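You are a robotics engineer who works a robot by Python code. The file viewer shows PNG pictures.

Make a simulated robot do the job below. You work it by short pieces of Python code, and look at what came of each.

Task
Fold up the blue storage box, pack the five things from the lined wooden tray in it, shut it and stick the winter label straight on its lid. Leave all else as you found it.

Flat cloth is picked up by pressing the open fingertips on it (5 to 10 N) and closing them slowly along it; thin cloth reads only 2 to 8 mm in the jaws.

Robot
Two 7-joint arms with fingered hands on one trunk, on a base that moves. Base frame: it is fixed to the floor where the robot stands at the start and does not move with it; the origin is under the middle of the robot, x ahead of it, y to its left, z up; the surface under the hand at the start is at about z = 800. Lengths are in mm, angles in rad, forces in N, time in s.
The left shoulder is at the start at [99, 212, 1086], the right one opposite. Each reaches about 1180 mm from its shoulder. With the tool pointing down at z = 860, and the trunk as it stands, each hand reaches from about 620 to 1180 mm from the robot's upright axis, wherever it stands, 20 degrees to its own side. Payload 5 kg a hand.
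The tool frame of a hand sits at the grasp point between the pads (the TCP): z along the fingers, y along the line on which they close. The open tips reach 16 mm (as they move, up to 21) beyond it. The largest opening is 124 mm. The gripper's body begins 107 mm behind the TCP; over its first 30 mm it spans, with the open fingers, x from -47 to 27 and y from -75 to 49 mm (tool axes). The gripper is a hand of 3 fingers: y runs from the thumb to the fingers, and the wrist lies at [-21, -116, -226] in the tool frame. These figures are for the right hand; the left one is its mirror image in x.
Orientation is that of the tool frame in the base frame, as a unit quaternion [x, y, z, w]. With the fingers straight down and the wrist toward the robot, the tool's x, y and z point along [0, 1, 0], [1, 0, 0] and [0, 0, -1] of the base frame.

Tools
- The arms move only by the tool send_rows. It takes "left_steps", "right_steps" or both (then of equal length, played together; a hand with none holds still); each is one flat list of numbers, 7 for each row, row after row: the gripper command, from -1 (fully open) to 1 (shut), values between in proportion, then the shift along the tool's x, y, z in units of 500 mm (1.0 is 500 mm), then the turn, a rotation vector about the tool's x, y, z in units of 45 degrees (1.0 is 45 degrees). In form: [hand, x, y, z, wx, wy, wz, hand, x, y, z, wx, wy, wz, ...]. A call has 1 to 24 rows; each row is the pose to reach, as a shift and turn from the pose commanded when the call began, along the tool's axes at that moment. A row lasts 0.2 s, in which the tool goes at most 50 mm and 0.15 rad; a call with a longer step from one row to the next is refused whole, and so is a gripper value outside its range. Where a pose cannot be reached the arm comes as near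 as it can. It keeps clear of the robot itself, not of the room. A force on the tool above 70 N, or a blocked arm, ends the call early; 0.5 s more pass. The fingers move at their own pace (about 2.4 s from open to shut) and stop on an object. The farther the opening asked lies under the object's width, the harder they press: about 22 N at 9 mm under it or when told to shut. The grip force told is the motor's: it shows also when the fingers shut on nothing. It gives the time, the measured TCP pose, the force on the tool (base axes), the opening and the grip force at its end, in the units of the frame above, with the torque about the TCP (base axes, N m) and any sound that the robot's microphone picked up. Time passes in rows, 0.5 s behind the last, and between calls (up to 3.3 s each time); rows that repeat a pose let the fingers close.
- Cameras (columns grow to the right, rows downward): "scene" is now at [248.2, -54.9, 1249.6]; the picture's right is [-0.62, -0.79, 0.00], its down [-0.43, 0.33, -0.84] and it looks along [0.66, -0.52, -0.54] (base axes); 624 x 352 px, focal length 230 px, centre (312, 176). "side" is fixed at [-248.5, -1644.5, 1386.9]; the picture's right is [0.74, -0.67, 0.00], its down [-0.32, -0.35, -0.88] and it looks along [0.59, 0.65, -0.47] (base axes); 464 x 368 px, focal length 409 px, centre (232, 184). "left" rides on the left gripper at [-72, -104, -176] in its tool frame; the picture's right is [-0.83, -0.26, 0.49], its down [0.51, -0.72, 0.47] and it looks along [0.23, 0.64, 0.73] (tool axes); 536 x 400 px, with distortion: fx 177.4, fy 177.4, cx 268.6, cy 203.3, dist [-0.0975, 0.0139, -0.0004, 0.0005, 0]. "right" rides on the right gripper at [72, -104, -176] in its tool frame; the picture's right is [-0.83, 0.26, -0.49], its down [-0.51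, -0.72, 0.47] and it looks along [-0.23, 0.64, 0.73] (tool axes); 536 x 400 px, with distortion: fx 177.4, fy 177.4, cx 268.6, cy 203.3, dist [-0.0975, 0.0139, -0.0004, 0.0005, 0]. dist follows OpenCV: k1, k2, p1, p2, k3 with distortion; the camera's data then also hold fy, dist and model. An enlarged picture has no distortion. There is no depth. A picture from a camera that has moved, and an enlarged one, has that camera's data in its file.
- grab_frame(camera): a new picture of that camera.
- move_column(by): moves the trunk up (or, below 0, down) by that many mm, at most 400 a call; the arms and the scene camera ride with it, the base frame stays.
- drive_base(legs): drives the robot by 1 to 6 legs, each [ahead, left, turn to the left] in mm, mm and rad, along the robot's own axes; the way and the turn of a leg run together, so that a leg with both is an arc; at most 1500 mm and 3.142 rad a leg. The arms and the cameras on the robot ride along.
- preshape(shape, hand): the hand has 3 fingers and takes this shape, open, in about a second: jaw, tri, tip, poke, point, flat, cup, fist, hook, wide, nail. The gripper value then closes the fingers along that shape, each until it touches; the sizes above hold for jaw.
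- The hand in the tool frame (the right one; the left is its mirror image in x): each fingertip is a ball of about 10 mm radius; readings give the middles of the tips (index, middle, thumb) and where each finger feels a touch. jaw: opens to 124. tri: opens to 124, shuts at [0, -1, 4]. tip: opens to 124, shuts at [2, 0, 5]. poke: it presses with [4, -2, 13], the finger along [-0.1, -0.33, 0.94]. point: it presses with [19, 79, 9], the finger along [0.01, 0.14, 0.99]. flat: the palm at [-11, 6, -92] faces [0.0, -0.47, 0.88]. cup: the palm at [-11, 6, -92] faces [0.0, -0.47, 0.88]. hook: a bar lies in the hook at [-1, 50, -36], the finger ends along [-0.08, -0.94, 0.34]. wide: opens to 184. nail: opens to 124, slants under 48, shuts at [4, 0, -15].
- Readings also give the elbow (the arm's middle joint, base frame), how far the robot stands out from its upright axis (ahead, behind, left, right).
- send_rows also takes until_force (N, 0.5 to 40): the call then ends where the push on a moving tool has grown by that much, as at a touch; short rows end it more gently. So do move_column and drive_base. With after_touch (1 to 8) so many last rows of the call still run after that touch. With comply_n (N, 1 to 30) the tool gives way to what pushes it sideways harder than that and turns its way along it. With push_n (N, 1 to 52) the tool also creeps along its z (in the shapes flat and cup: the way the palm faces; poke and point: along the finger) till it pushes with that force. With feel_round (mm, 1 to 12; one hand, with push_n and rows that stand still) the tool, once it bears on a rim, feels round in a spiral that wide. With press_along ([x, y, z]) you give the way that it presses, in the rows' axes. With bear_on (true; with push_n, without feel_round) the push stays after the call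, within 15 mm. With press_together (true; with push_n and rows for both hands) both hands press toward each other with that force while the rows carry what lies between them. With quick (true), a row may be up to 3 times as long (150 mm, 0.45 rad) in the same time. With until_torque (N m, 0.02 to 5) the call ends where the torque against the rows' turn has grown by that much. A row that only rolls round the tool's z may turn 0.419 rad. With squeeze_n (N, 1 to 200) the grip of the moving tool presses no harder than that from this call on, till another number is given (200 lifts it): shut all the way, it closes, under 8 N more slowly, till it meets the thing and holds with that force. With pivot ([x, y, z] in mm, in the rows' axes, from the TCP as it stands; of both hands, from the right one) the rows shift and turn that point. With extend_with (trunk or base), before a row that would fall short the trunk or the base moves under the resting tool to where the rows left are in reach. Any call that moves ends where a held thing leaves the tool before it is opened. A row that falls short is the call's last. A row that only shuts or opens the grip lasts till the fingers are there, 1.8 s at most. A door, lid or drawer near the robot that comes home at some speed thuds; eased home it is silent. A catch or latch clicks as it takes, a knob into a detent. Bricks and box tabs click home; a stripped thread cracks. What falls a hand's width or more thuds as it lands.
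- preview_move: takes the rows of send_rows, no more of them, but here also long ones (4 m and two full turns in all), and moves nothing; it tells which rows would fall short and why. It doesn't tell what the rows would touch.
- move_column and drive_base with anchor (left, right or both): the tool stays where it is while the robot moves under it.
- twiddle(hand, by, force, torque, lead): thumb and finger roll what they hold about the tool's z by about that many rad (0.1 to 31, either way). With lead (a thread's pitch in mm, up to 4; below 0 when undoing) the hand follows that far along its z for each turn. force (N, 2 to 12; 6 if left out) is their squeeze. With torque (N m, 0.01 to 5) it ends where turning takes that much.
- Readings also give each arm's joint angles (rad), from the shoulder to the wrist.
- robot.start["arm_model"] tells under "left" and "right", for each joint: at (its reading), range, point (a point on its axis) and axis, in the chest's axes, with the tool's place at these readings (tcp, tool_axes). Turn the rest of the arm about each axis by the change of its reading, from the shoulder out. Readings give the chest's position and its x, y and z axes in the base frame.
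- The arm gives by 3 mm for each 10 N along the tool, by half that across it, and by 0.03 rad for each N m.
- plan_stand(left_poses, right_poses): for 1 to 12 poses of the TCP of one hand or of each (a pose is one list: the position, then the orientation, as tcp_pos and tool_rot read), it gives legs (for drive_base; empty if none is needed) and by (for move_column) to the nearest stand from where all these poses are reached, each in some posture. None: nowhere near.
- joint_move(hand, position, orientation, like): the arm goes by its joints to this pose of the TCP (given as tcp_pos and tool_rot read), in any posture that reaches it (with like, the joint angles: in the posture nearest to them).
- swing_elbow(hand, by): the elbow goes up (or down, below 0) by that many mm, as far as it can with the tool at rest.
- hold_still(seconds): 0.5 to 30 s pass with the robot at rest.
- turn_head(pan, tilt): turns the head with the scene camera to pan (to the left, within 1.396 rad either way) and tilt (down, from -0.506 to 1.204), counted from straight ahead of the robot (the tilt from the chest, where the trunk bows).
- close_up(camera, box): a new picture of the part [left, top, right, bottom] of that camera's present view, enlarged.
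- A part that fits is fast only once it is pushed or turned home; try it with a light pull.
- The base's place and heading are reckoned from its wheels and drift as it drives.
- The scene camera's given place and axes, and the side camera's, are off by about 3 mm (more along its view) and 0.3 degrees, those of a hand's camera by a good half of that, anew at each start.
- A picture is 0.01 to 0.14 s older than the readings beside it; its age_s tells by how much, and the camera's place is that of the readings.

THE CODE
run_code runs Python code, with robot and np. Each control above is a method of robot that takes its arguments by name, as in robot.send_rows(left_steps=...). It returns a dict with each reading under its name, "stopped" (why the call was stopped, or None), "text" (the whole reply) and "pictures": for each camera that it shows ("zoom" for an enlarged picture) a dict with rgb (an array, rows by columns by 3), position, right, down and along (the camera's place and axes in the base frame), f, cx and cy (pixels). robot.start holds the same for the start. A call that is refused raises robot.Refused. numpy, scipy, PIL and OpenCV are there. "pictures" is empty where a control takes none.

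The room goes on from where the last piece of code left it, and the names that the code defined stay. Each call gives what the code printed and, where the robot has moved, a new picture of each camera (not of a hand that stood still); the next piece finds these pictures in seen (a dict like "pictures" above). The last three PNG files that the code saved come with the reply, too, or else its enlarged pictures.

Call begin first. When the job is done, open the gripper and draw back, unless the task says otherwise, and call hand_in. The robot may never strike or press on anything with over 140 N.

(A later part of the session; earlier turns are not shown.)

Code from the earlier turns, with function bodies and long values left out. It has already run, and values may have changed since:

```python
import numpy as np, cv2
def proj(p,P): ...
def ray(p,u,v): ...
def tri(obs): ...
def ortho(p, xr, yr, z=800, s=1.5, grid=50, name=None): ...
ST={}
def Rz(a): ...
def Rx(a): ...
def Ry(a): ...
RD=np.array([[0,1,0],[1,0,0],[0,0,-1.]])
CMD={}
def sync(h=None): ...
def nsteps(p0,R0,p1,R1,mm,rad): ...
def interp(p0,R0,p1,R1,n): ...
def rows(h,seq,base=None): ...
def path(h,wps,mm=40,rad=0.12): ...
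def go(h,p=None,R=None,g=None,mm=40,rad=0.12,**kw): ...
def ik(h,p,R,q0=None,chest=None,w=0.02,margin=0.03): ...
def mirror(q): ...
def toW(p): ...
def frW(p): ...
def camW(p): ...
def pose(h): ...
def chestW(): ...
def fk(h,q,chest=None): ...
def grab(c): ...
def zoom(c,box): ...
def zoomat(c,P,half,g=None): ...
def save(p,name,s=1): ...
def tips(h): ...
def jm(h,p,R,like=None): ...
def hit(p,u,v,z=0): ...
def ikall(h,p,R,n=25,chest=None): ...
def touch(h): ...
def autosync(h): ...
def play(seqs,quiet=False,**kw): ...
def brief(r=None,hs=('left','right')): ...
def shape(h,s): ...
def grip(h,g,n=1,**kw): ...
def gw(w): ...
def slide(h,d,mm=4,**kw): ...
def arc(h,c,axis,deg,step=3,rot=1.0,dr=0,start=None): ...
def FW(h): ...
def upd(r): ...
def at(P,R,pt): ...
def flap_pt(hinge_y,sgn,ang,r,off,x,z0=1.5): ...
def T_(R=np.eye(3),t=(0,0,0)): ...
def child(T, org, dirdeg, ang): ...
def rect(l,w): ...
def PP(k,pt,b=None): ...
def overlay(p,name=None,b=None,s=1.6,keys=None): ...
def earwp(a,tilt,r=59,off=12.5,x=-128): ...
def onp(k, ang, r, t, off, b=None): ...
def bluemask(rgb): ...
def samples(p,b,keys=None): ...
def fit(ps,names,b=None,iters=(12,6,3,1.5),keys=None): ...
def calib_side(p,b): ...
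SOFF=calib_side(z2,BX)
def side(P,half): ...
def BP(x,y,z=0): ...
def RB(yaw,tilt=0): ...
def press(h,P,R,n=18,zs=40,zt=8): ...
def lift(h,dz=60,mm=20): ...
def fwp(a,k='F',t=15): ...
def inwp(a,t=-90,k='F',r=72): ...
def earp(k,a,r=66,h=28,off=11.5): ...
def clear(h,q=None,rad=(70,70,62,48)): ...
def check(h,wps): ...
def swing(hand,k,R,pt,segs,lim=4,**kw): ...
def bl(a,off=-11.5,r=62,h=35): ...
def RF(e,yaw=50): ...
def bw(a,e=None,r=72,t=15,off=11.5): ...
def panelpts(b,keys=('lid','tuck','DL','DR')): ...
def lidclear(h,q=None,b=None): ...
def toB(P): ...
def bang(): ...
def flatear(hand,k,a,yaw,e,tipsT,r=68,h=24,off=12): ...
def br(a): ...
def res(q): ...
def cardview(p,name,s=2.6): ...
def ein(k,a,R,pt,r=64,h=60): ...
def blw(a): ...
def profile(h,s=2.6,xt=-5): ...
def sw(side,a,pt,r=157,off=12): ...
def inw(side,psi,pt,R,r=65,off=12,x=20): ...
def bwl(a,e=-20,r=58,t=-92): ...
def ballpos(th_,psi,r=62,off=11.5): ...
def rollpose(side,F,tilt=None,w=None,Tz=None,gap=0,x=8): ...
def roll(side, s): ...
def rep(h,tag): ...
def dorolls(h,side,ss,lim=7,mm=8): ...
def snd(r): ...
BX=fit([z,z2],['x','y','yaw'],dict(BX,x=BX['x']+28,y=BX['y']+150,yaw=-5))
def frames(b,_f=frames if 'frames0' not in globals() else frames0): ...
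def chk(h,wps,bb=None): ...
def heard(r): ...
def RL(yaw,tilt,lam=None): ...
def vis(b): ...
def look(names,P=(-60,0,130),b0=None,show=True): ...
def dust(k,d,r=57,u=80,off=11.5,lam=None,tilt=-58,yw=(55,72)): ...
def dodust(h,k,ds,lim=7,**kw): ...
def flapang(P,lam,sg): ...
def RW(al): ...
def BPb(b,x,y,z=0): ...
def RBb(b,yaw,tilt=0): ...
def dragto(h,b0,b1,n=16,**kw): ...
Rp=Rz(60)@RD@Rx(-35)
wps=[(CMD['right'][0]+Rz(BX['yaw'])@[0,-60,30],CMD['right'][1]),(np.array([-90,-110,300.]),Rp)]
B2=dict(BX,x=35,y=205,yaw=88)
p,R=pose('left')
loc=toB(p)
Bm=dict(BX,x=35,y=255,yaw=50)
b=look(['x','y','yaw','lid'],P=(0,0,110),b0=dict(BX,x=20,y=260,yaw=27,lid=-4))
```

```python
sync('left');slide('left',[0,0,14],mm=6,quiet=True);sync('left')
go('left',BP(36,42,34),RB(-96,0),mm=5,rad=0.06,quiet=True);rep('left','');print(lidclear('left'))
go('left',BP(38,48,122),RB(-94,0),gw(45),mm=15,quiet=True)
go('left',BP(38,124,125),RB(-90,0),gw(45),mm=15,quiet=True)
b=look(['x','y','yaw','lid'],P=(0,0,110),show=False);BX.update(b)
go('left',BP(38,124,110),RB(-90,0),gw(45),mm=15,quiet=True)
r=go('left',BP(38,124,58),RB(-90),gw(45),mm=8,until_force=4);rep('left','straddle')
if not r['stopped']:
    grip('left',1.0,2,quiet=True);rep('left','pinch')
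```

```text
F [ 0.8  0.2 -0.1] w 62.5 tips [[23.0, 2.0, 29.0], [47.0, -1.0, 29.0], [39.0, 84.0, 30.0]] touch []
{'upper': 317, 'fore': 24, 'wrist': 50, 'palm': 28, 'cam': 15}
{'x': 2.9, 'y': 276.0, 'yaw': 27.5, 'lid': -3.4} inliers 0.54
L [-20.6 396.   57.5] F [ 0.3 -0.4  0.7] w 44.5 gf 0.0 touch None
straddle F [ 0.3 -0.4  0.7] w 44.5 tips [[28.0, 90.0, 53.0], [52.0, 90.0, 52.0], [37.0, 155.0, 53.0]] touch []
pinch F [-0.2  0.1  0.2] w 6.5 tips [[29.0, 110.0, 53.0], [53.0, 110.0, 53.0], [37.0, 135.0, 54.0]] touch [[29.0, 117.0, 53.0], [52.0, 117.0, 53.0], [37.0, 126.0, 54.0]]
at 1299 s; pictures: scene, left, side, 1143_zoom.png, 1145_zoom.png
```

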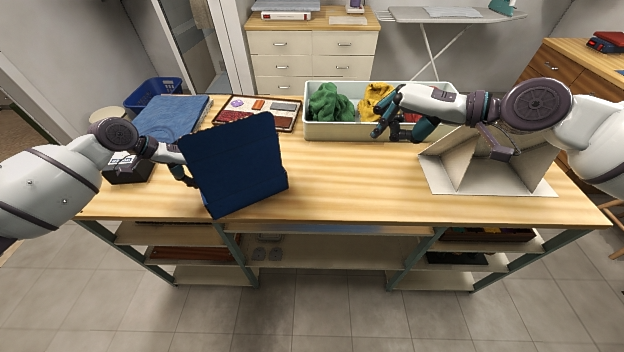

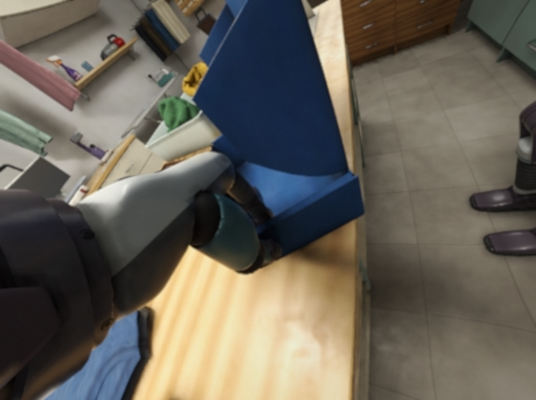

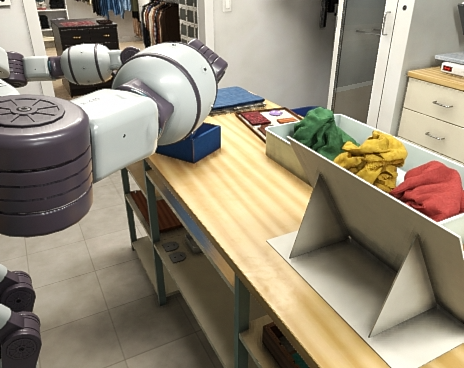

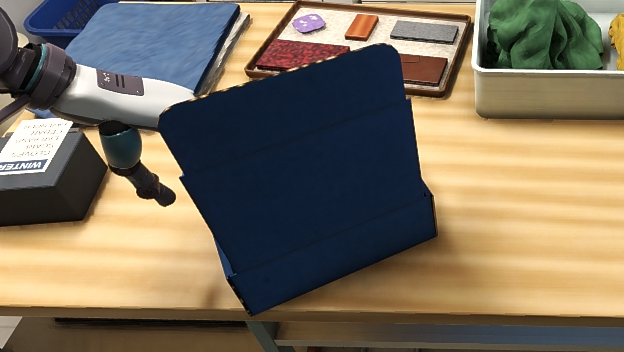

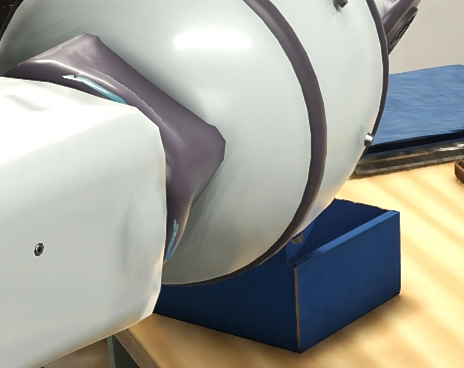

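```python
Bm=dict(BX,x=40,y=245,yaw=55)
dragto('left',BX,Bm,n=16,quiet=True)
B2=dict(BX,x=40,y=205,yaw=91)
dragto('left',Bm,B2,n=18)
b=look(['x','y','yaw','lid','DL','DR'],P=(0,0,110),b0=dict(B2,yaw=88));BX.update(b);rep('left','')
```

```text
L [-83.4 240.6  57.9] F [-0.2 -0.1 -0.1] w 5.8 gf 21.8 touch [[-77.6, 232.0, 54.0], [-78.3, 255.9, 53.6], [-87.7, 241.8, 55.1]]
{'x': 39.8, 'y': 214.9, 'yaw': 91.0, 'lid': -2.3, 'DL': -14.4, 'DR': 97.0} inliers 0.72
 F [-0.2 -0.1 -0.1] w 5.8 tips [[26.0, 111.0, 54.0], [48.0, 111.0, 53.0], [34.0, 135.0, 55.0]] touch [[25.0, 117.0, 54.0], [49.0, 117.0, 54.0], [35.0, 127.0, 55.0]]
at 1307 s; pictures: scene, left, side, a.png, b.png
```

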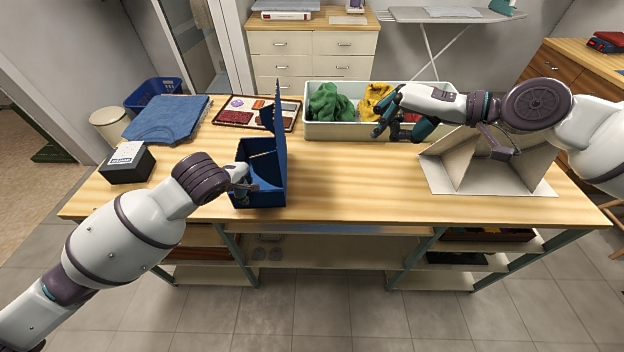

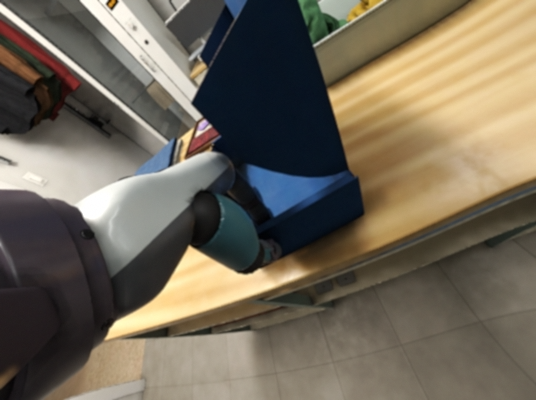

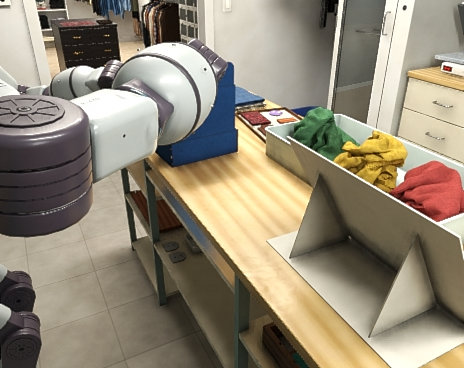

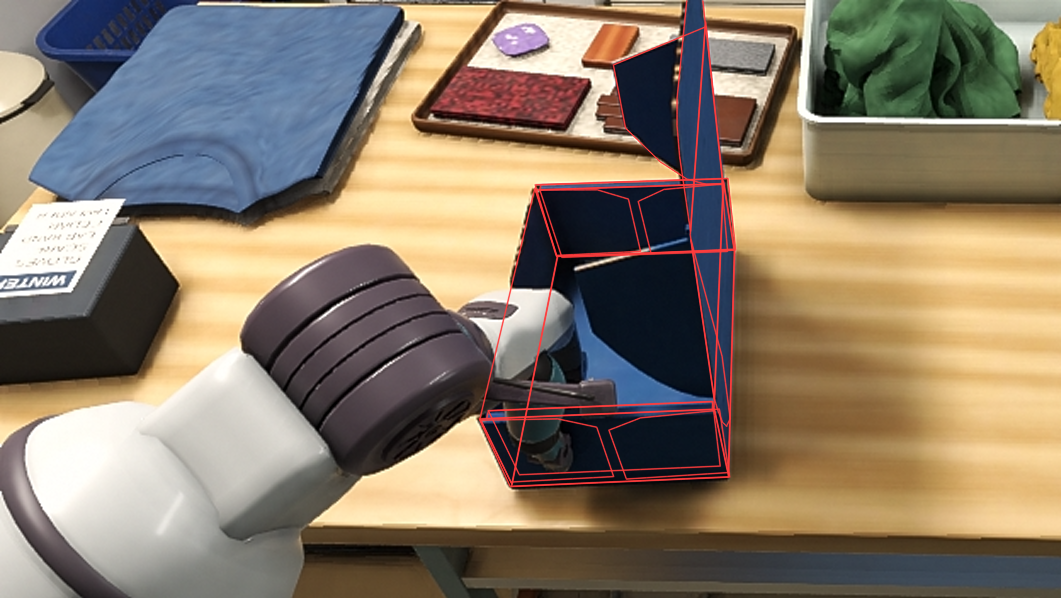

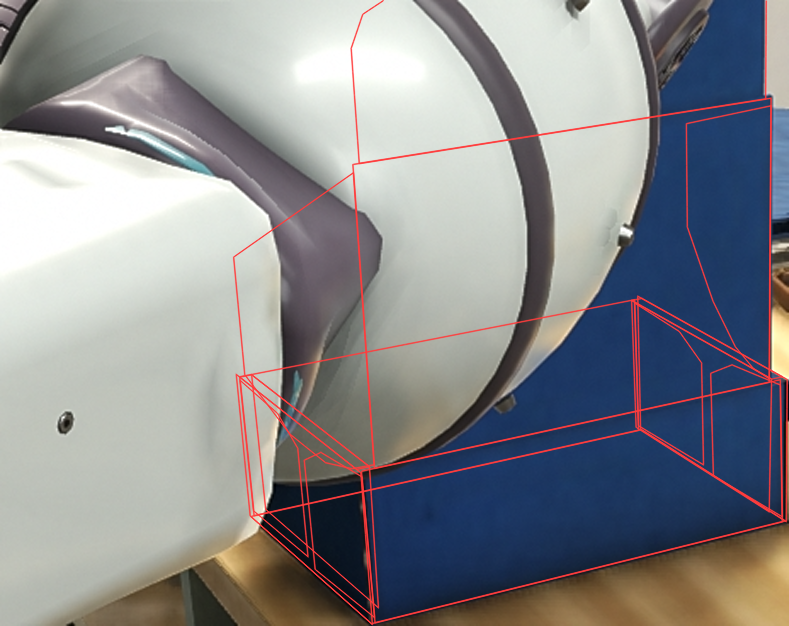

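```python
BX.update(DL=95,DR=97,lid=-3)
grip('left',gw(45),2,quiet=True);sync('left')
slide('left',[0,0,70],mm=15,quiet=True)
r=go('left',[-60,400,200],Rz(-15)@RD,mm=25)
print(r['text'])
T0=zoomat('scene',[430,330,15],48);save(cv2.resize(T0['rgb'],None,fx=2,fy=2,interpolation=cv2.INTER_CUBIC),'a.png')
T0s=side([430,310,15],45);save(cv2.resize(T0s['rgb'],None,fx=2,fy=2,interpolation=cv2.INTER_CUBIC),'b.png')
```

```text
L [-59.5 401.1 201.4] F [0.3 0.2 0.8] w 45.6 gf 0.1 touch None
time_s: 1311.8
left_tcp_pos: [501.2, -341.1, 1001.4]
left_tool_rot: [0.849, 0.529, 0.003, -0.001]
left_ft_force: [0.3, 0.1, 0.8]
left_torque: [-0.03, -0.02, 0.02]
left_grip_width: 45.6
left_grip_force: 0.1
left_shape: jaw
left_fingertips: [[-7.7, 32.2, 5.4], [15.9, 32.4, 5.0], [-0.5, -32.8, 2.3]]
left_joint angles: [0.808, 1.119, -0.286, 2.142, 1.005, -1.323, 0.435]
left_elbow: [121.4, 39.8, 1088.3]
right_tcp_pos: [369.7, -834.8, 1099.1]
right_tool_rot: [0.338, 0.892, 0.281, 0.108]
right_ft_force: [0.2, 0.4, -0.5]
right_torque: [0.04, 0.01, -0.01]
right_grip_width: 0.0
right_grip_force: 0.1
right_shape: poke
right_fingertips: [[4.3, 0.7, 4.3], [-12.9, -3.7, -57.0], [8.2, -5.0, -50.3]]
right_joint angles: [1.51, 1.292, -1.173, 2.15, 2.051, -0.414, -0.658]
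right_elbow: [-149.3, -1233.4, 1215.5]
left joints allow a turn about the tool's z of: [3.491, -2.269]
trunk travel left (down, up): [-469.0, 95.0]
robot x, y, heading: [-203.0, -538.1, -0.24]
stands out: [718.0, 260.0, 734.0, 749.0]
chest position: [-157.8, -550.7, 1284.3]
chest axes: [[0.8902, -0.214, -0.4022], [0.2338, 0.9723, 0.0001], [0.391, -0.0941, 0.9156]]
head pan, tilt: [0.002, 0.85]
stops so far: 1
at 1312 s; pictures: scene, left, side, a.png, b.png
```

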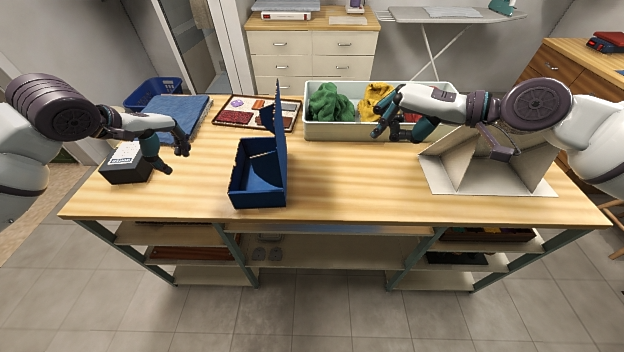

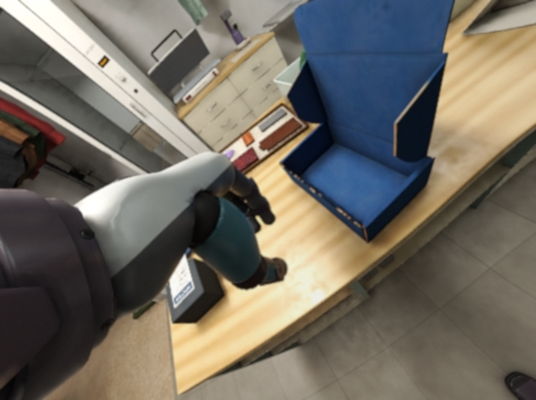

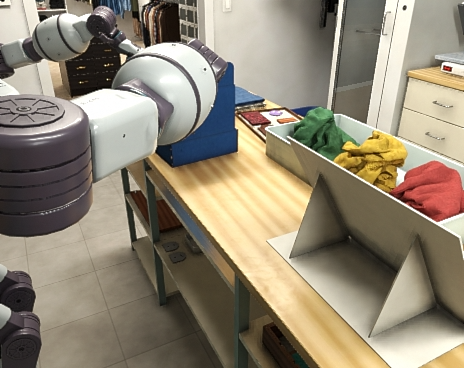

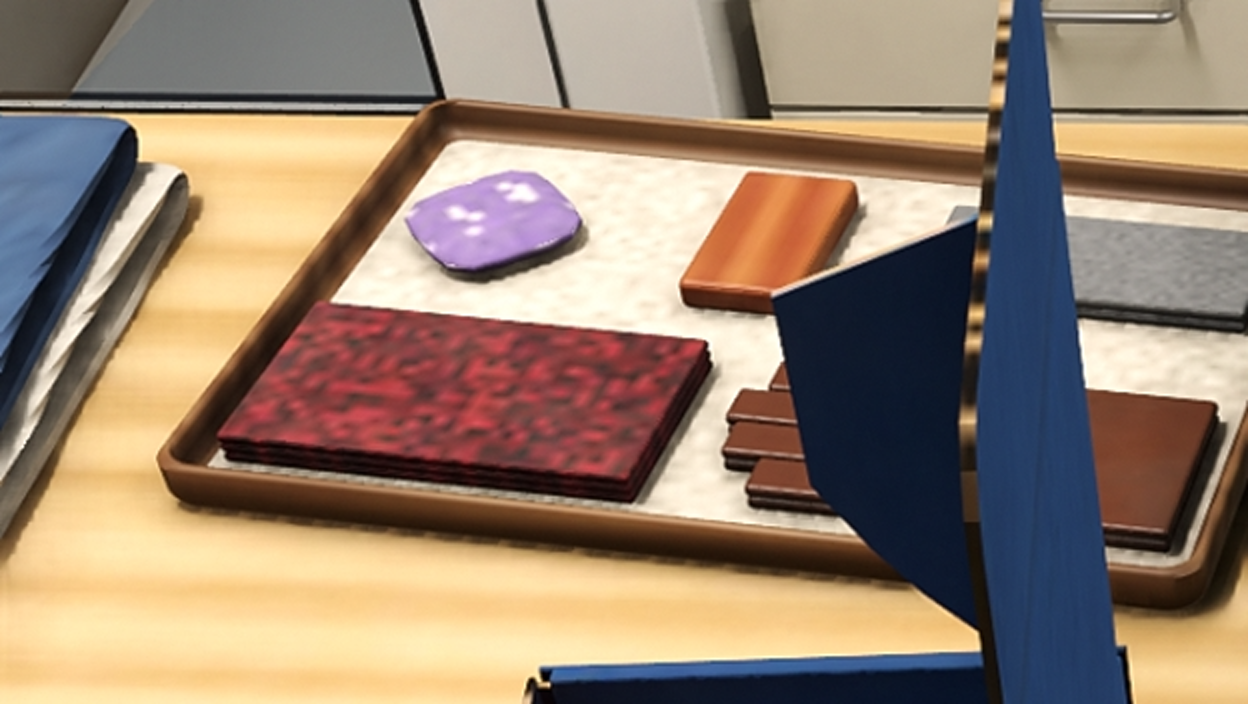

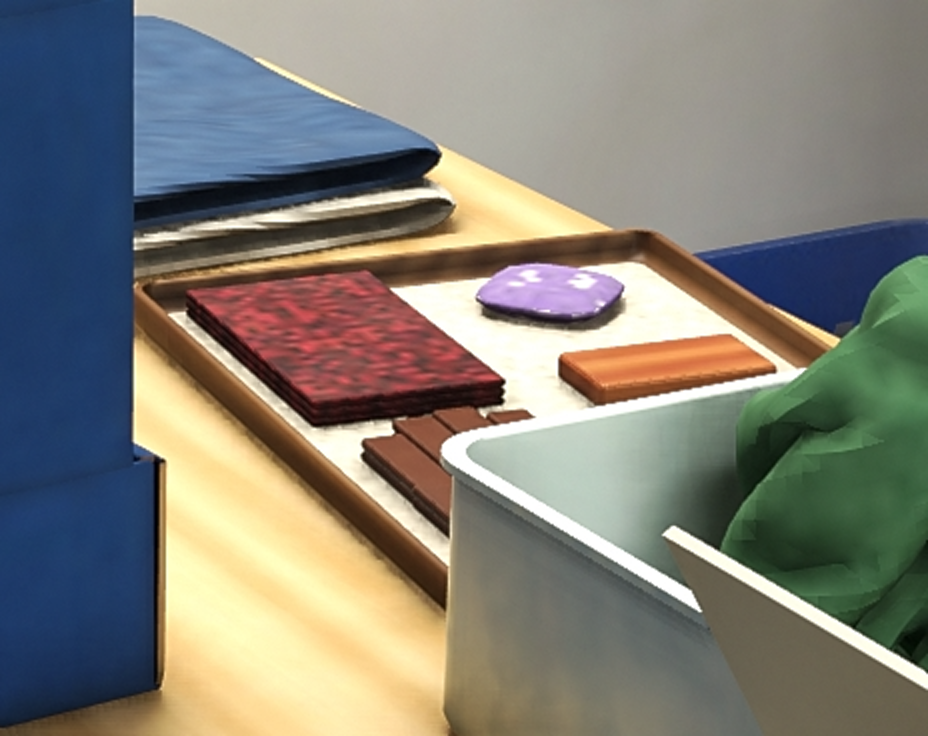

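```python
def t2(a,b_,A=T0,B=T0s):
    P,e=tri([(A,a[0]/2-.25,a[1]/2-.25),(B,b_[0]/2-.25,b_[1]/2-.25)]);return P
for n,a,b_ in [('scarf NL',(218,437),(187,290)),('FL',(322,302),(368,270)),('FR',(707,340),(504,379)),('NR',(629,482),(312,402)),('NR bot',(633,501),(314,426)),
  ('cedar NL',(682,287),(559,355)),('FL',(750,172),(731,335)),('FR',(853,180),(775,364)),('NLbot',(684,305),(560,375)),
  ('rim NL',(160,458),(135,287)),('rim FL',(445,101),(645,231)),('glove little',(760,459),(395,436)),('glove little near',(747,487),(362,441)),('sachet',(490,212),(550,286))]:
    print(n,t2(a,b_).round(1))
print(SOFF)
```

```text
scarf NL [385.2 464.6  14.5]
FL [466.4 445.8  15.4]
FR [436.2 301.2  15.3]
NR [352.8 316.8  15.2]
NR bot [355.1 318.    4.9]
cedar NL [474.  315.7  14.1]
FL [551.8 300.2  14.3]
FR [542.3 259.4  15.5]
NLbot [476.3 317.1   4.8]
rim NL [369.5 480.3  15.4]
rim FL [602.5 426.2  17.5]
glove little [364.6 273.8  13.5]
glove little near [350.6 276.7  12.6]
sachet [528.8 396.5  12.5]
[-4.41264376  4.29613699  2.71660835]
at 1312 s; pictures: none, as the robot has not moved
```

```python
q0=np.array(ST['left_joint angles'])
for dx in (180,230,280):
    for nm,P,yw in (('sachet',[529,391,14],-12),('ear',[500,170,14],-12),('cedar90',[512,282,14],-102),('glove',[375,195,14],-12),('box',[40,210,14],-90),('boxhi',[40,240,170],-90)):
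        q,ep,er=ik('left',np.array(P,float)-[dx,0,0],Rz(yw)@RD,q0)
        print(dx,nm,round(ep+300*er),q.round(2),(fk('left',q)[2][3]+[dx,0,0]).round())
g=grab('left');print(hit(g,530,385,-800))
```

```text
180 sachet 0 [ 1.65  0.25 -0.57  0.16  0.92 -0.78 -0.49] [ -2. 359. 353.]
180 ear 0 [ 1.45  0.2  -0.72  0.74  0.61 -0.95  0.14] [-35. 335. 257.]
180 cedar90 151 [ 1.64  0.27 -0.8   0.36  1.38 -1.61 -1.79] [ -5. 362. 342.]
180 glove 0 [ 1.19  0.44 -0.7   1.35  0.55 -1.16  0.36] [-122.  446.  179.]
180 box 0 [ 0.88  0.85 -0.68  1.96  1.42 -1.27 -0.83] [-272.  614.  192.]
180 boxhi 0 [ 1.03  0.92 -0.55  2.07  1.6  -1.45 -0.69] [-245.  638.  245.]
230 sachet 0 [ 1.38  0.45 -0.6   0.8   0.82 -0.96 -0.14] [-22. 453. 252.]
230 ear 0 [ 1.33  0.3  -0.72  1.04  0.57 -1.06  0.26] [-19. 381. 216.]
230 cedar90 93 [ 1.62  0.27 -0.79  0.36  1.41 -1.6  -1.79] [ 42. 364. 335.]
230 glove 0 [ 1.11  0.5  -0.7   1.53  0.53 -1.21  0.43] [-103.  474.  164.]
230 box 0 [ 0.79  0.91 -0.66  2.08  1.39 -1.23 -0.77] [-254.  635.  199.]
230 boxhi 0 [ 0.94  0.99 -0.51  2.2   1.6  -1.41 -0.64] [-228.  660.  253.]
280 sachet 0 [ 1.26  0.55 -0.59  1.07  0.79 -1.03 -0.01] [-18. 497. 220.]
280 ear 0 [ 1.24  0.38 -0.72  1.25  0.54 -1.13  0.35] [ -0. 416. 189.]
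280 cedar90 35 [ 1.61  0.28 -0.79  0.36  1.44 -1.59 -1.8 ] [ 89. 368. 328.]
280 glove 0 [ 1.04  0.56 -0.69  1.68  0.51 -1.25  0.5 ] [-83. 498. 152.]
280 box 0 [ 0.7   0.97 -0.64  2.2   1.36 -1.19 -0.73] [-235.  654.  208.]
280 boxhi 0 [ 0.85  1.06 -0.46  2.32  1.61 -1.36 -0.6 ] [-211.  681.  266.]
[-624.19947259  140.66455325 -800.        ]
at 1312 s; pictures: none, as the robot has not moved
```

```python
go('right',[-130,-110,370.],Rp,mm=25,quiet=True)
print(toW(ST['right_elbow']).round(),ST['right_joint angles'])
r=upd(robot.drive_base(legs=[[250,10,0]]));print(r['stopped'],ST['robot x, y, heading'] if 'robot x, y, heading' in ST else r['text'])
sync('left');sync('right');print(CMD['left'][0],CMD['right'][0],clear('left'),clear('right'))
b=look(['x','y','yaw','lid'],P=(0,0,110))
```

```text
[-546. -616.  447.] [1.623, 1.374, -1.148, 2.258, 2.023, -0.461, -0.489]
None [44.4, -589.4, -0.232]
[188.50400264 403.17552132 201.        ] [ 117.67358292 -107.39566044  372.3       ] {'stand': 686, 'bin': 357, 'table': 242, 'disp': 233} {'stand': 139, 'bin': 309, 'table': 393, 'disp': 889}
{'x': 36.7, 'y': 215.3, 'yaw': 91.4, 'lid': -2.4} inliers 0.51
at 1316 s; pictures: scene, right, left, side, a.png, b.png
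```

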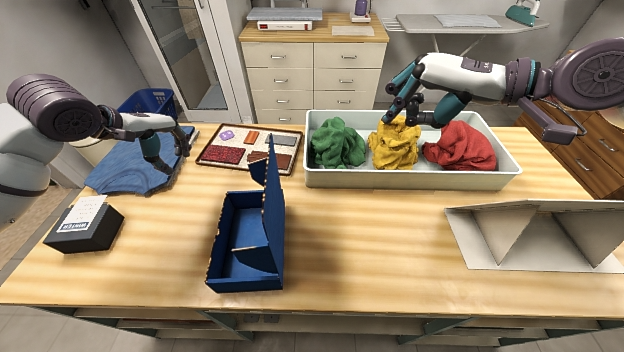

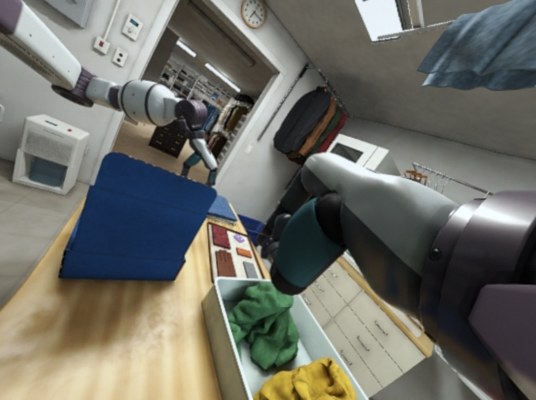

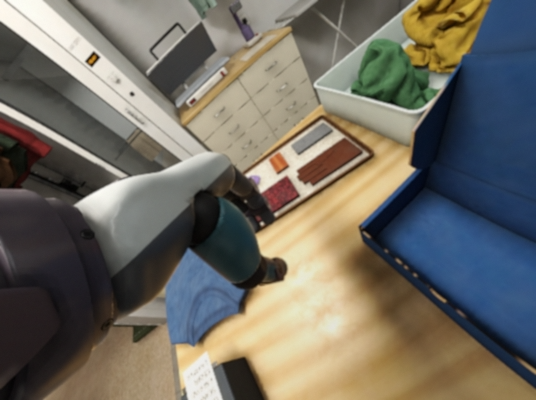

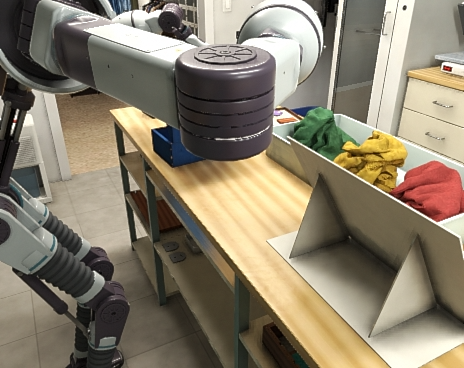

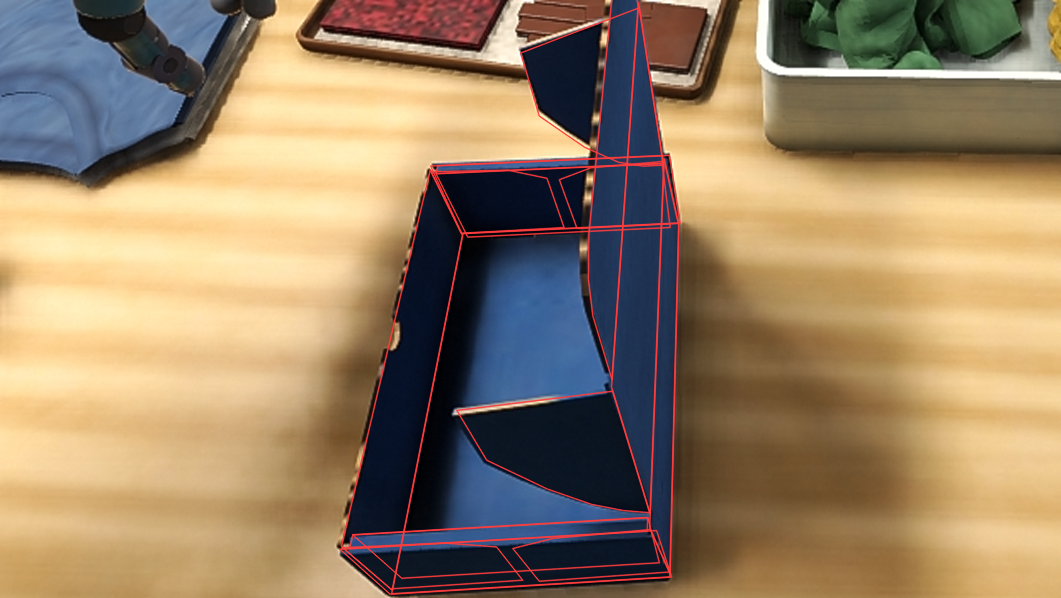

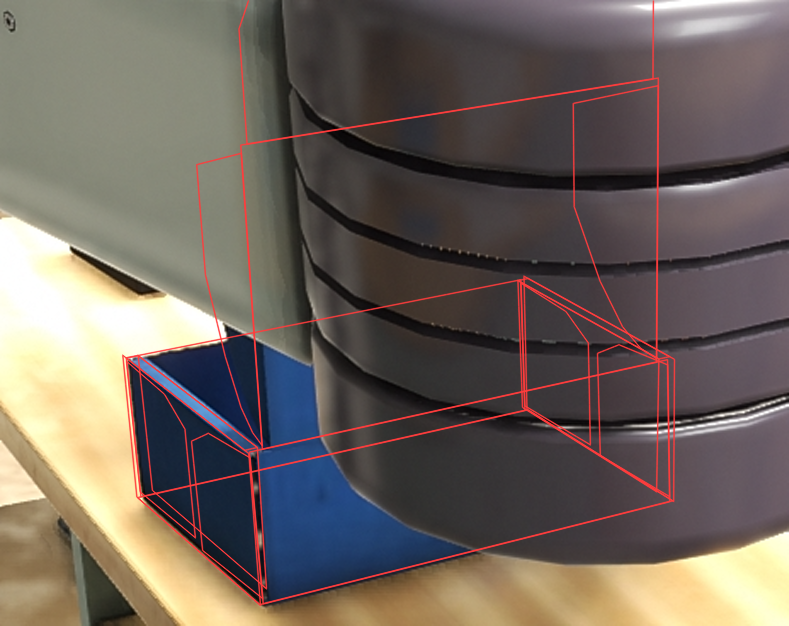

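```python
BX.update(x=b['x'],y=b['y'],yaw=b['yaw'],lid=-2.5)
Ts=zoomat('scene',[450,290,15],62)
ortho(Ts,(290,620),(70,500),z=14,s=2.6,name='a.png')
chk('left',[(np.array([400,390,130.]),Rz(-12)@RD)])
go('left',[400,390,130.],Rz(-12)@RD,gw(110),mm=25)
g=grab('left');Tl=zoomat('left',[430,230,14],120)
ortho(Tl,(290,620),(70,500),z=14,s=2.6,name='b.png')
```

```text
[400. 390. 130.] err 0 {'stand': 686, 'bin': 270, 'table': 160, 'disp': 124} {'upper': 244, 'fore': 219, 'wrist': 258, 'palm': 265, 'cam': 184} [ 1.16  0.74 -0.53  1.54  0.82 -1.27  0.2 ]
L [398.5 390.8 129.6] F [ 0.1 -0.1  0.8] w 109.8 gf 0.1 touch None
at 1318 s; pictures: scene, left, side, a.png, b.png
```

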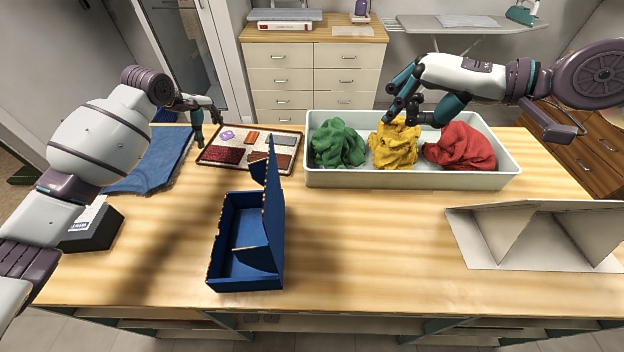

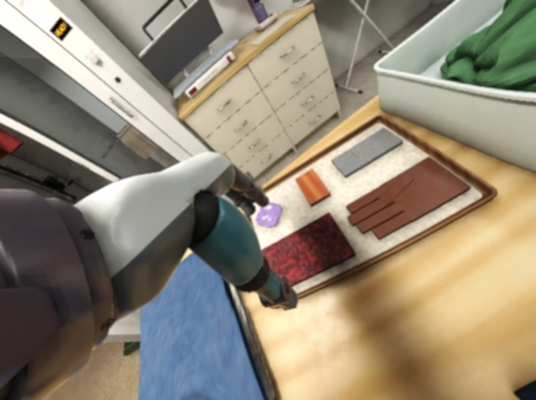

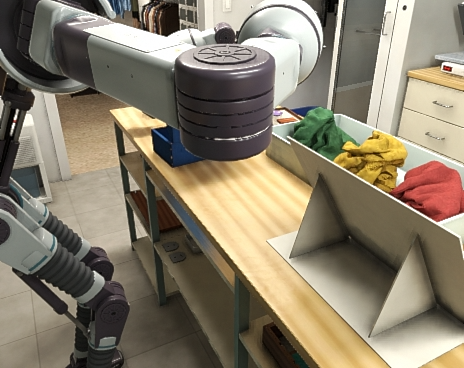

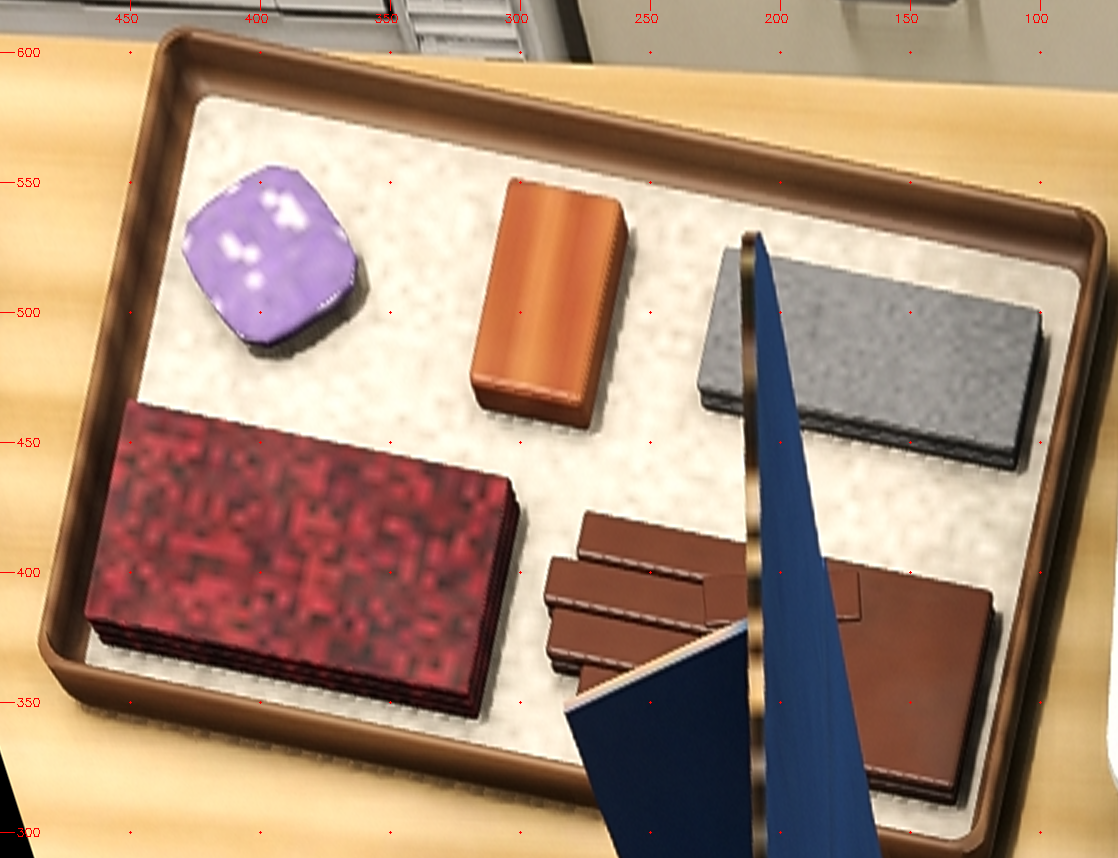

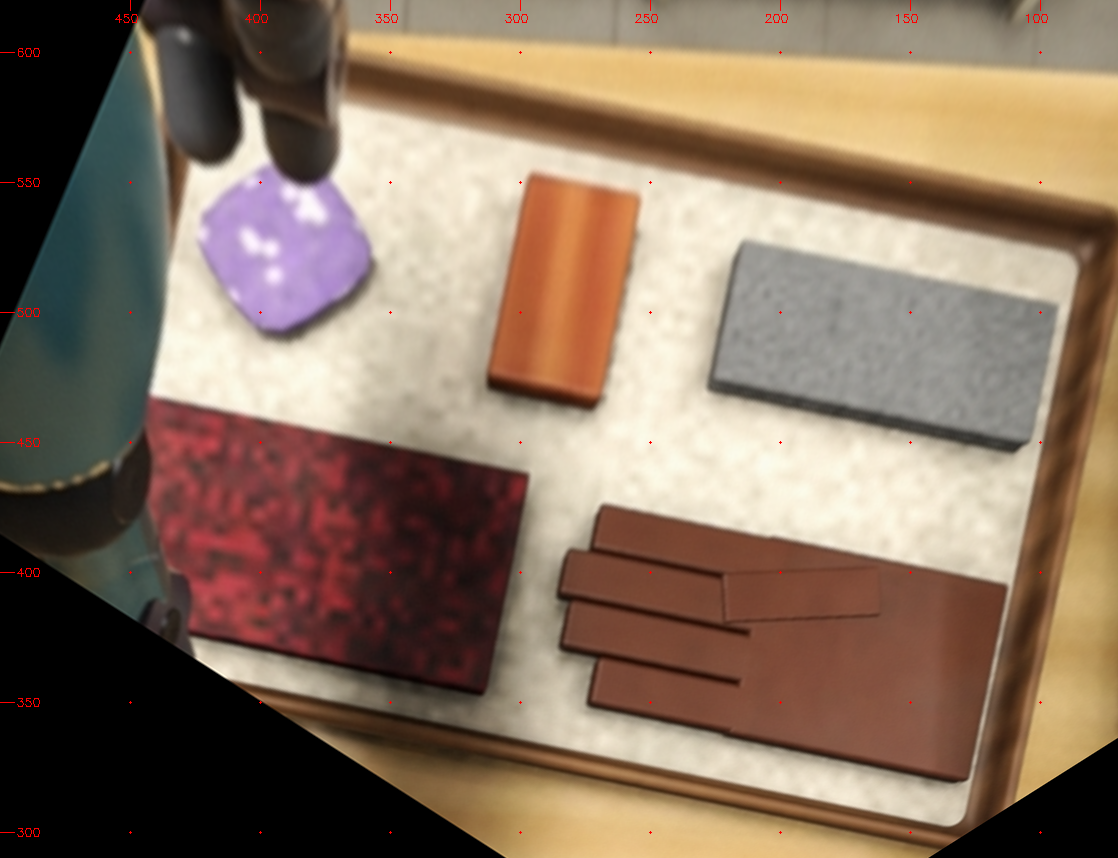

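```python
def tiptool(h):
    p,R=pose(h);return np.array([R.T@(t-p) for t in tips(h)])
grip('left',gw(90),2,quiet=True);print(tiptool('left').round(1))
grip('left',gw(100),2,quiet=True);print(tiptool('left').round(1))
YW=-11.5;U=Rz(YW)@np.array([1,0,0.]);V=Rz(YW)@np.array([0,1,0.])
Rg=Rz(YW)@RD@Rx(-0.7)
G=np.array([372.5,199,0])+U*12
chk('left',[(G+[0,0,130],Rg),(G+[0,0,20],Rg)])
go('left',G+[0,0,110],Rg,mm=25,quiet=True)
go('left',G+[0,0,42],Rg,mm=12)
print(clear('left'),lidclear('left'),[t.round(1) for t in tips('left')])
z=zoomat('left',G+[0,0,14],90);save(z['rgb'],'a.png')
ortho(z,(290,500),(70,330),z=14,s=3.5,name='b.png')
```

```text
[[ -8.4  53.6   4.9]
 [ 14.4  55.3   4.9]
 [  0.6 -56.5   4.5]]
[[ -7.7  59.    5.1]
 [ 16.   59.6   4.7]
 [  0.2 -60.8   4. ]]
[384. 197. 130.] err 0 {'stand': 500, 'bin': 124, 'table': 126, 'disp': 122} {'upper': 174, 'fore': 74, 'wrist': 123, 'palm': 135, 'cam': 79} [ 1.2   0.52 -0.65  1.66  0.59 -1.39  0.46]
[384. 197.  20.] err 0 {'stand': 499, 'bin': 48, 'table': 90, 'disp': 125} {'upper': 172, 'fore': 28, 'wrist': 86, 'palm': 98, 'cam': 73} [ 1.09  0.51 -0.69  1.56  0.51 -1.22  0.45]
L [383.2 195.8  41.3] F [ 0.9 -0.4  0.7] w 103.2 gf 0.1 touch None
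{'stand': 499, 'bin': 57, 'table': 95, 'disp': 124} {'upper': 171, 'fore': 33, 'wrist': 93, 'palm': 105, 'cam': 73} [array([439.4, 176.4,  36.5]), array([444.3, 198.9,  36.5]), array([323.7, 208.3,  37. ])]
at 1325 s; pictures: scene, left, side, a.png, b.png
```

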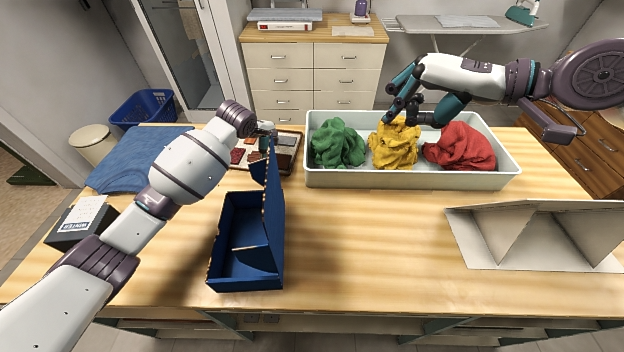

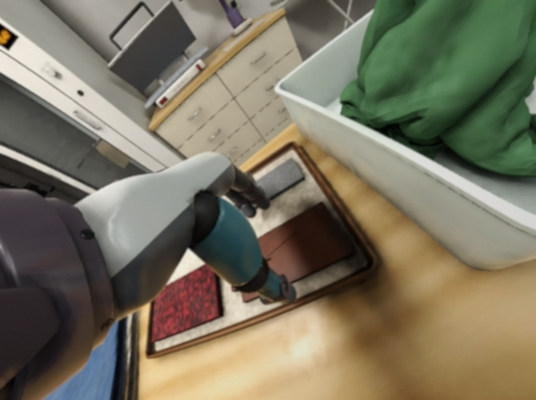

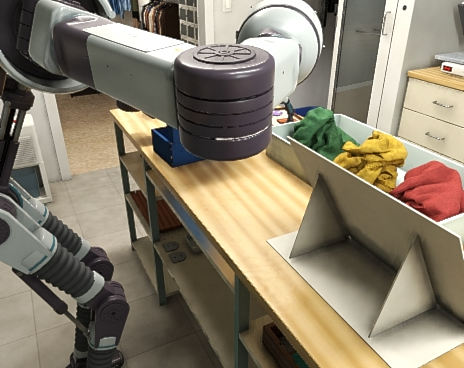

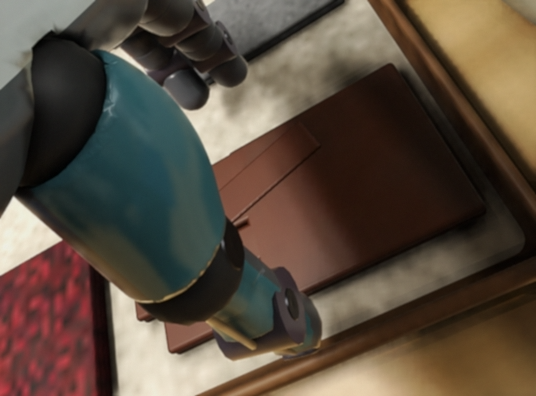

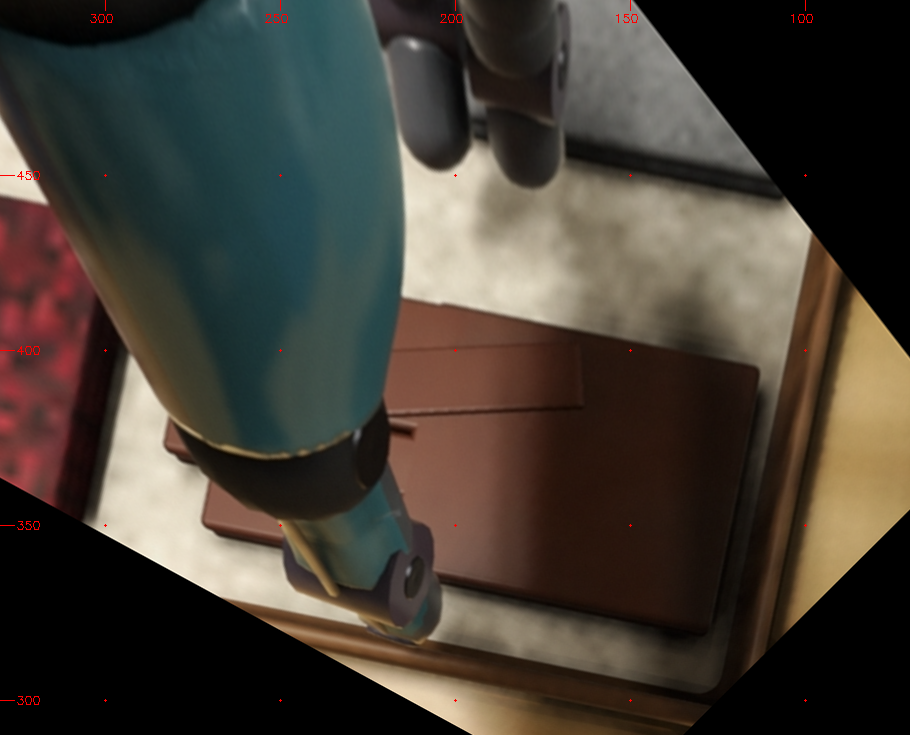

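```python
def rw(h,tag=''):
    print(tag,'p',pose(h)[0].round(1),'F',FW(h).round(1),'w',ST[h+'_grip_width'],'gf',ST[h+'_grip_force'],'tips',[t.round(1).tolist() for t in tips(h)],'touch',[None if t is None else np.round(t,1).tolist() for t in (touch(h) or [])])
sync('left');slide('left',U*2.5,quiet=True)
p=CMD['left'][0]
r=go('left',[p[0],p[1],16],mm=3,until_force=2.5,quiet=True);rw('left','down')
```

```text
down p [386.2 195.2  20.3] F [-0.8  0.1  0.5] w 96.0 gf 7.2 tips [[438.8, 175.8, 16.0], [445.5, 198.1, 16.0], [332.2, 206.5, 16.2]] touch [None, None, [325.9, 203.9, 6.0]]
at 1328 s; pictures: scene, left, side
```

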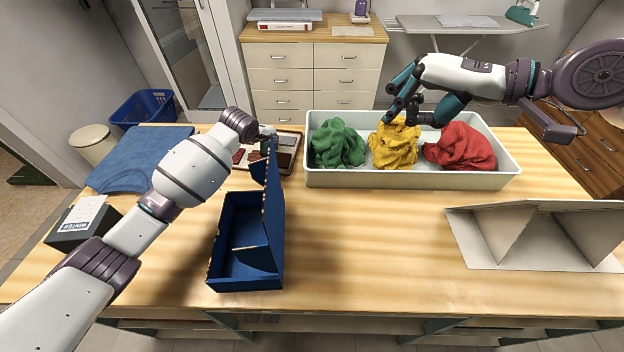

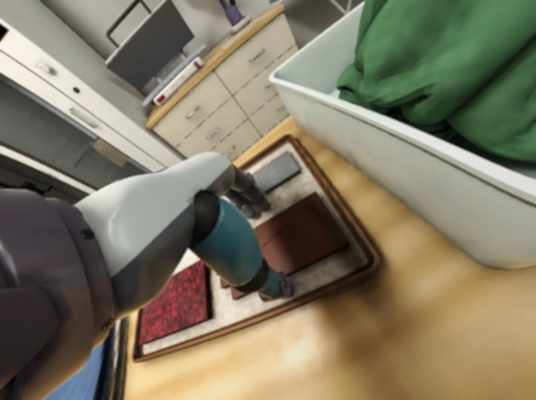

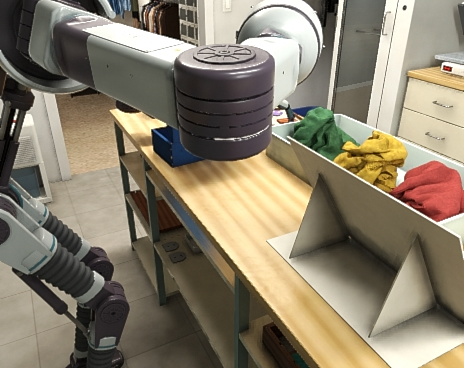

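```python
sync('left');slide('left',U*2,quiet=True)
r=grip('left',gw(60),3,squeeze_n=14,quiet=True);rw('left','shut')
sync('left');r=slide('left',[0,0,25],mm=5,quiet=True);rw('left','up');print(r['stopped'])
z=zoomat('left',G+[0,0,30],90);save(z['rgb'],'a.png')
```

```text
shut p [389.3 195.3  21. ] F [-0.2 -0.1  0.4] w 72.6 gf 14.1 tips [[433.1, 178.7, 16.7], [436.9, 202.3, 15.3], [341.9, 205.4, 16.7]] touch [[426.2, 178.8, 16.3], [429.7, 202.6, 16.3], [350.6, 203.5, 15.7]]
up p [388.2 195.3  45. ] F [ 0.2  0.5 -1.1] w 72.1 gf 14.0 tips [[430.3, 178.4, 39.9], [435.8, 202.4, 39.3], [340.8, 205.2, 40.7]] touch [[422.7, 178.8, 39.7], [427.7, 201.9, 40.1], [348.4, 203.6, 39.4]]
None
at 1331 s; pictures: scene, left, side, a.png
```

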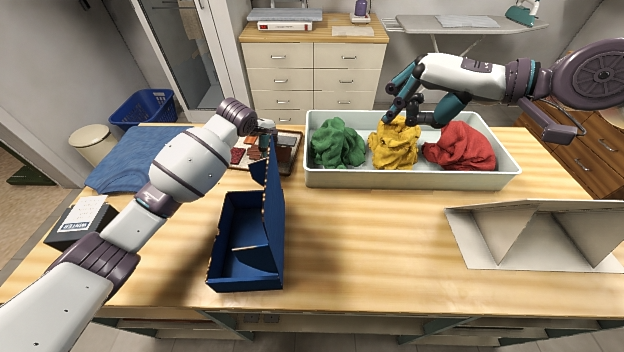

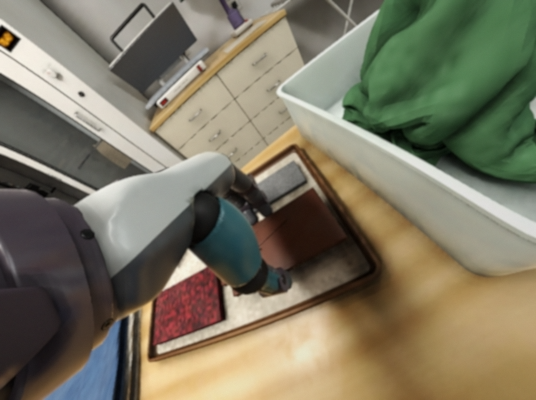

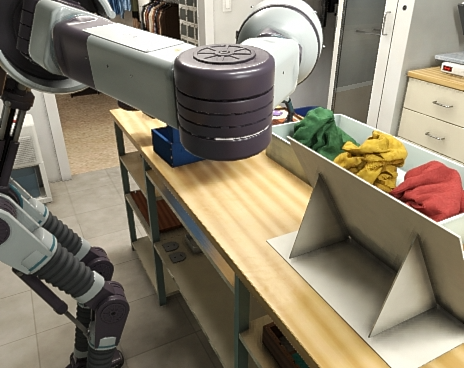

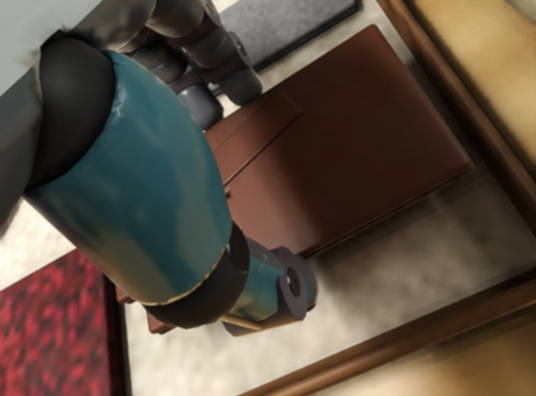

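```python
def carry(bx,by,zt=150,yawrel=180):
    Rb=Rz(BX['yaw']+yawrel-360)@RD@Rx(-0.7)
    p=CMD['left'][0]
    wps=[([p[0],p[1],zt],None),([300,370,zt],Rz(-35)@RD),(BP(170,by,zt),Rb),(BP(bx,by,zt),Rb)]
    for w in wps:
        r=play({'left':path('left',[w],mm=25,rad=0.09)},quiet=True)
        if r['stopped']: print('STOP',r['stopped']);return False
    print(lidclear('left'),clear('left'));rep('left','above');return True
Rb=Rz(BX['yaw']-180)@RD
chk('left',[([388,195,150],Rg),([300,370,150],Rz(-35)@RD),(BP(170,7,150),Rb),(BP(0,7,150),Rb),(BP(0,7,20),Rb)])
carry(0,7)
b=look(['x','y','yaw'],P=(0,0,80))
```

```text
[388 195 150] err 0 {'stand': 501, 'bin': 142, 'table': 134, 'disp': 126} {'upper': 172, 'fore': 84, 'wrist': 131, 'palm': 143, 'cam': 89} [ 1.23  0.52 -0.64  1.65  0.6  -1.42  0.46]
[300 370 150] err 0 {'stand': 686, 'bin': 311, 'table': 172, 'disp': 149} {'upper': 281, 'fore': 233, 'wrist': 257, 'palm': 199, 'cam': 177} [ 1.04  0.89 -0.47  1.76  1.13 -1.27 -0.11]
[ 26. 380. 150.] err 0 {'stand': 686, 'bin': 431, 'table': 295, 'disp': 233} {'upper': 317, 'fore': 276, 'wrist': 300, 'palm': 172, 'cam': 280} [ 0.52  1.33 -0.21  2.16  1.83 -1.23 -0.97]
[ 30. 210. 150.] err 0 {'stand': 627, 'bin': 299, 'table': 172, 'disp': 191} {'upper': 299, 'fore': 133, 'wrist': 157, 'palm': 40, 'cam': 136} [ 0.88  0.95 -0.53  2.27  1.5  -1.38 -0.55]
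[ 30. 210.  20.] err 0 {'stand': 618, 'bin': 246, 'table': 139, 'disp': 160} {'upper': 301, 'fore': 87, 'wrist': 111, 'palm': 39, 'cam': 91} [ 0.71  0.92 -0.61  2.16  1.35 -1.23 -0.72]
{'upper': 299, 'fore': 134, 'wrist': 158, 'palm': 41, 'cam': 134} {'stand': 629, 'bin': 301, 'table': 169, 'disp': 192}
above F [-0.5  0.7 -0.3] w 72.4 tips [[-45.0, 15.0, 144.0], [-46.0, -10.0, 143.0], [48.0, 8.0, 144.0]] touch [[-38.0, 15.0, 144.0], [-37.0, -10.0, 144.0], [39.0, 8.0, 142.0]]
{'x': 37.8, 'y': 214.8, 'yaw': 91.0} inliers 0.44
at 1339 s; pictures: scene, left, side, a.png, b.png
```

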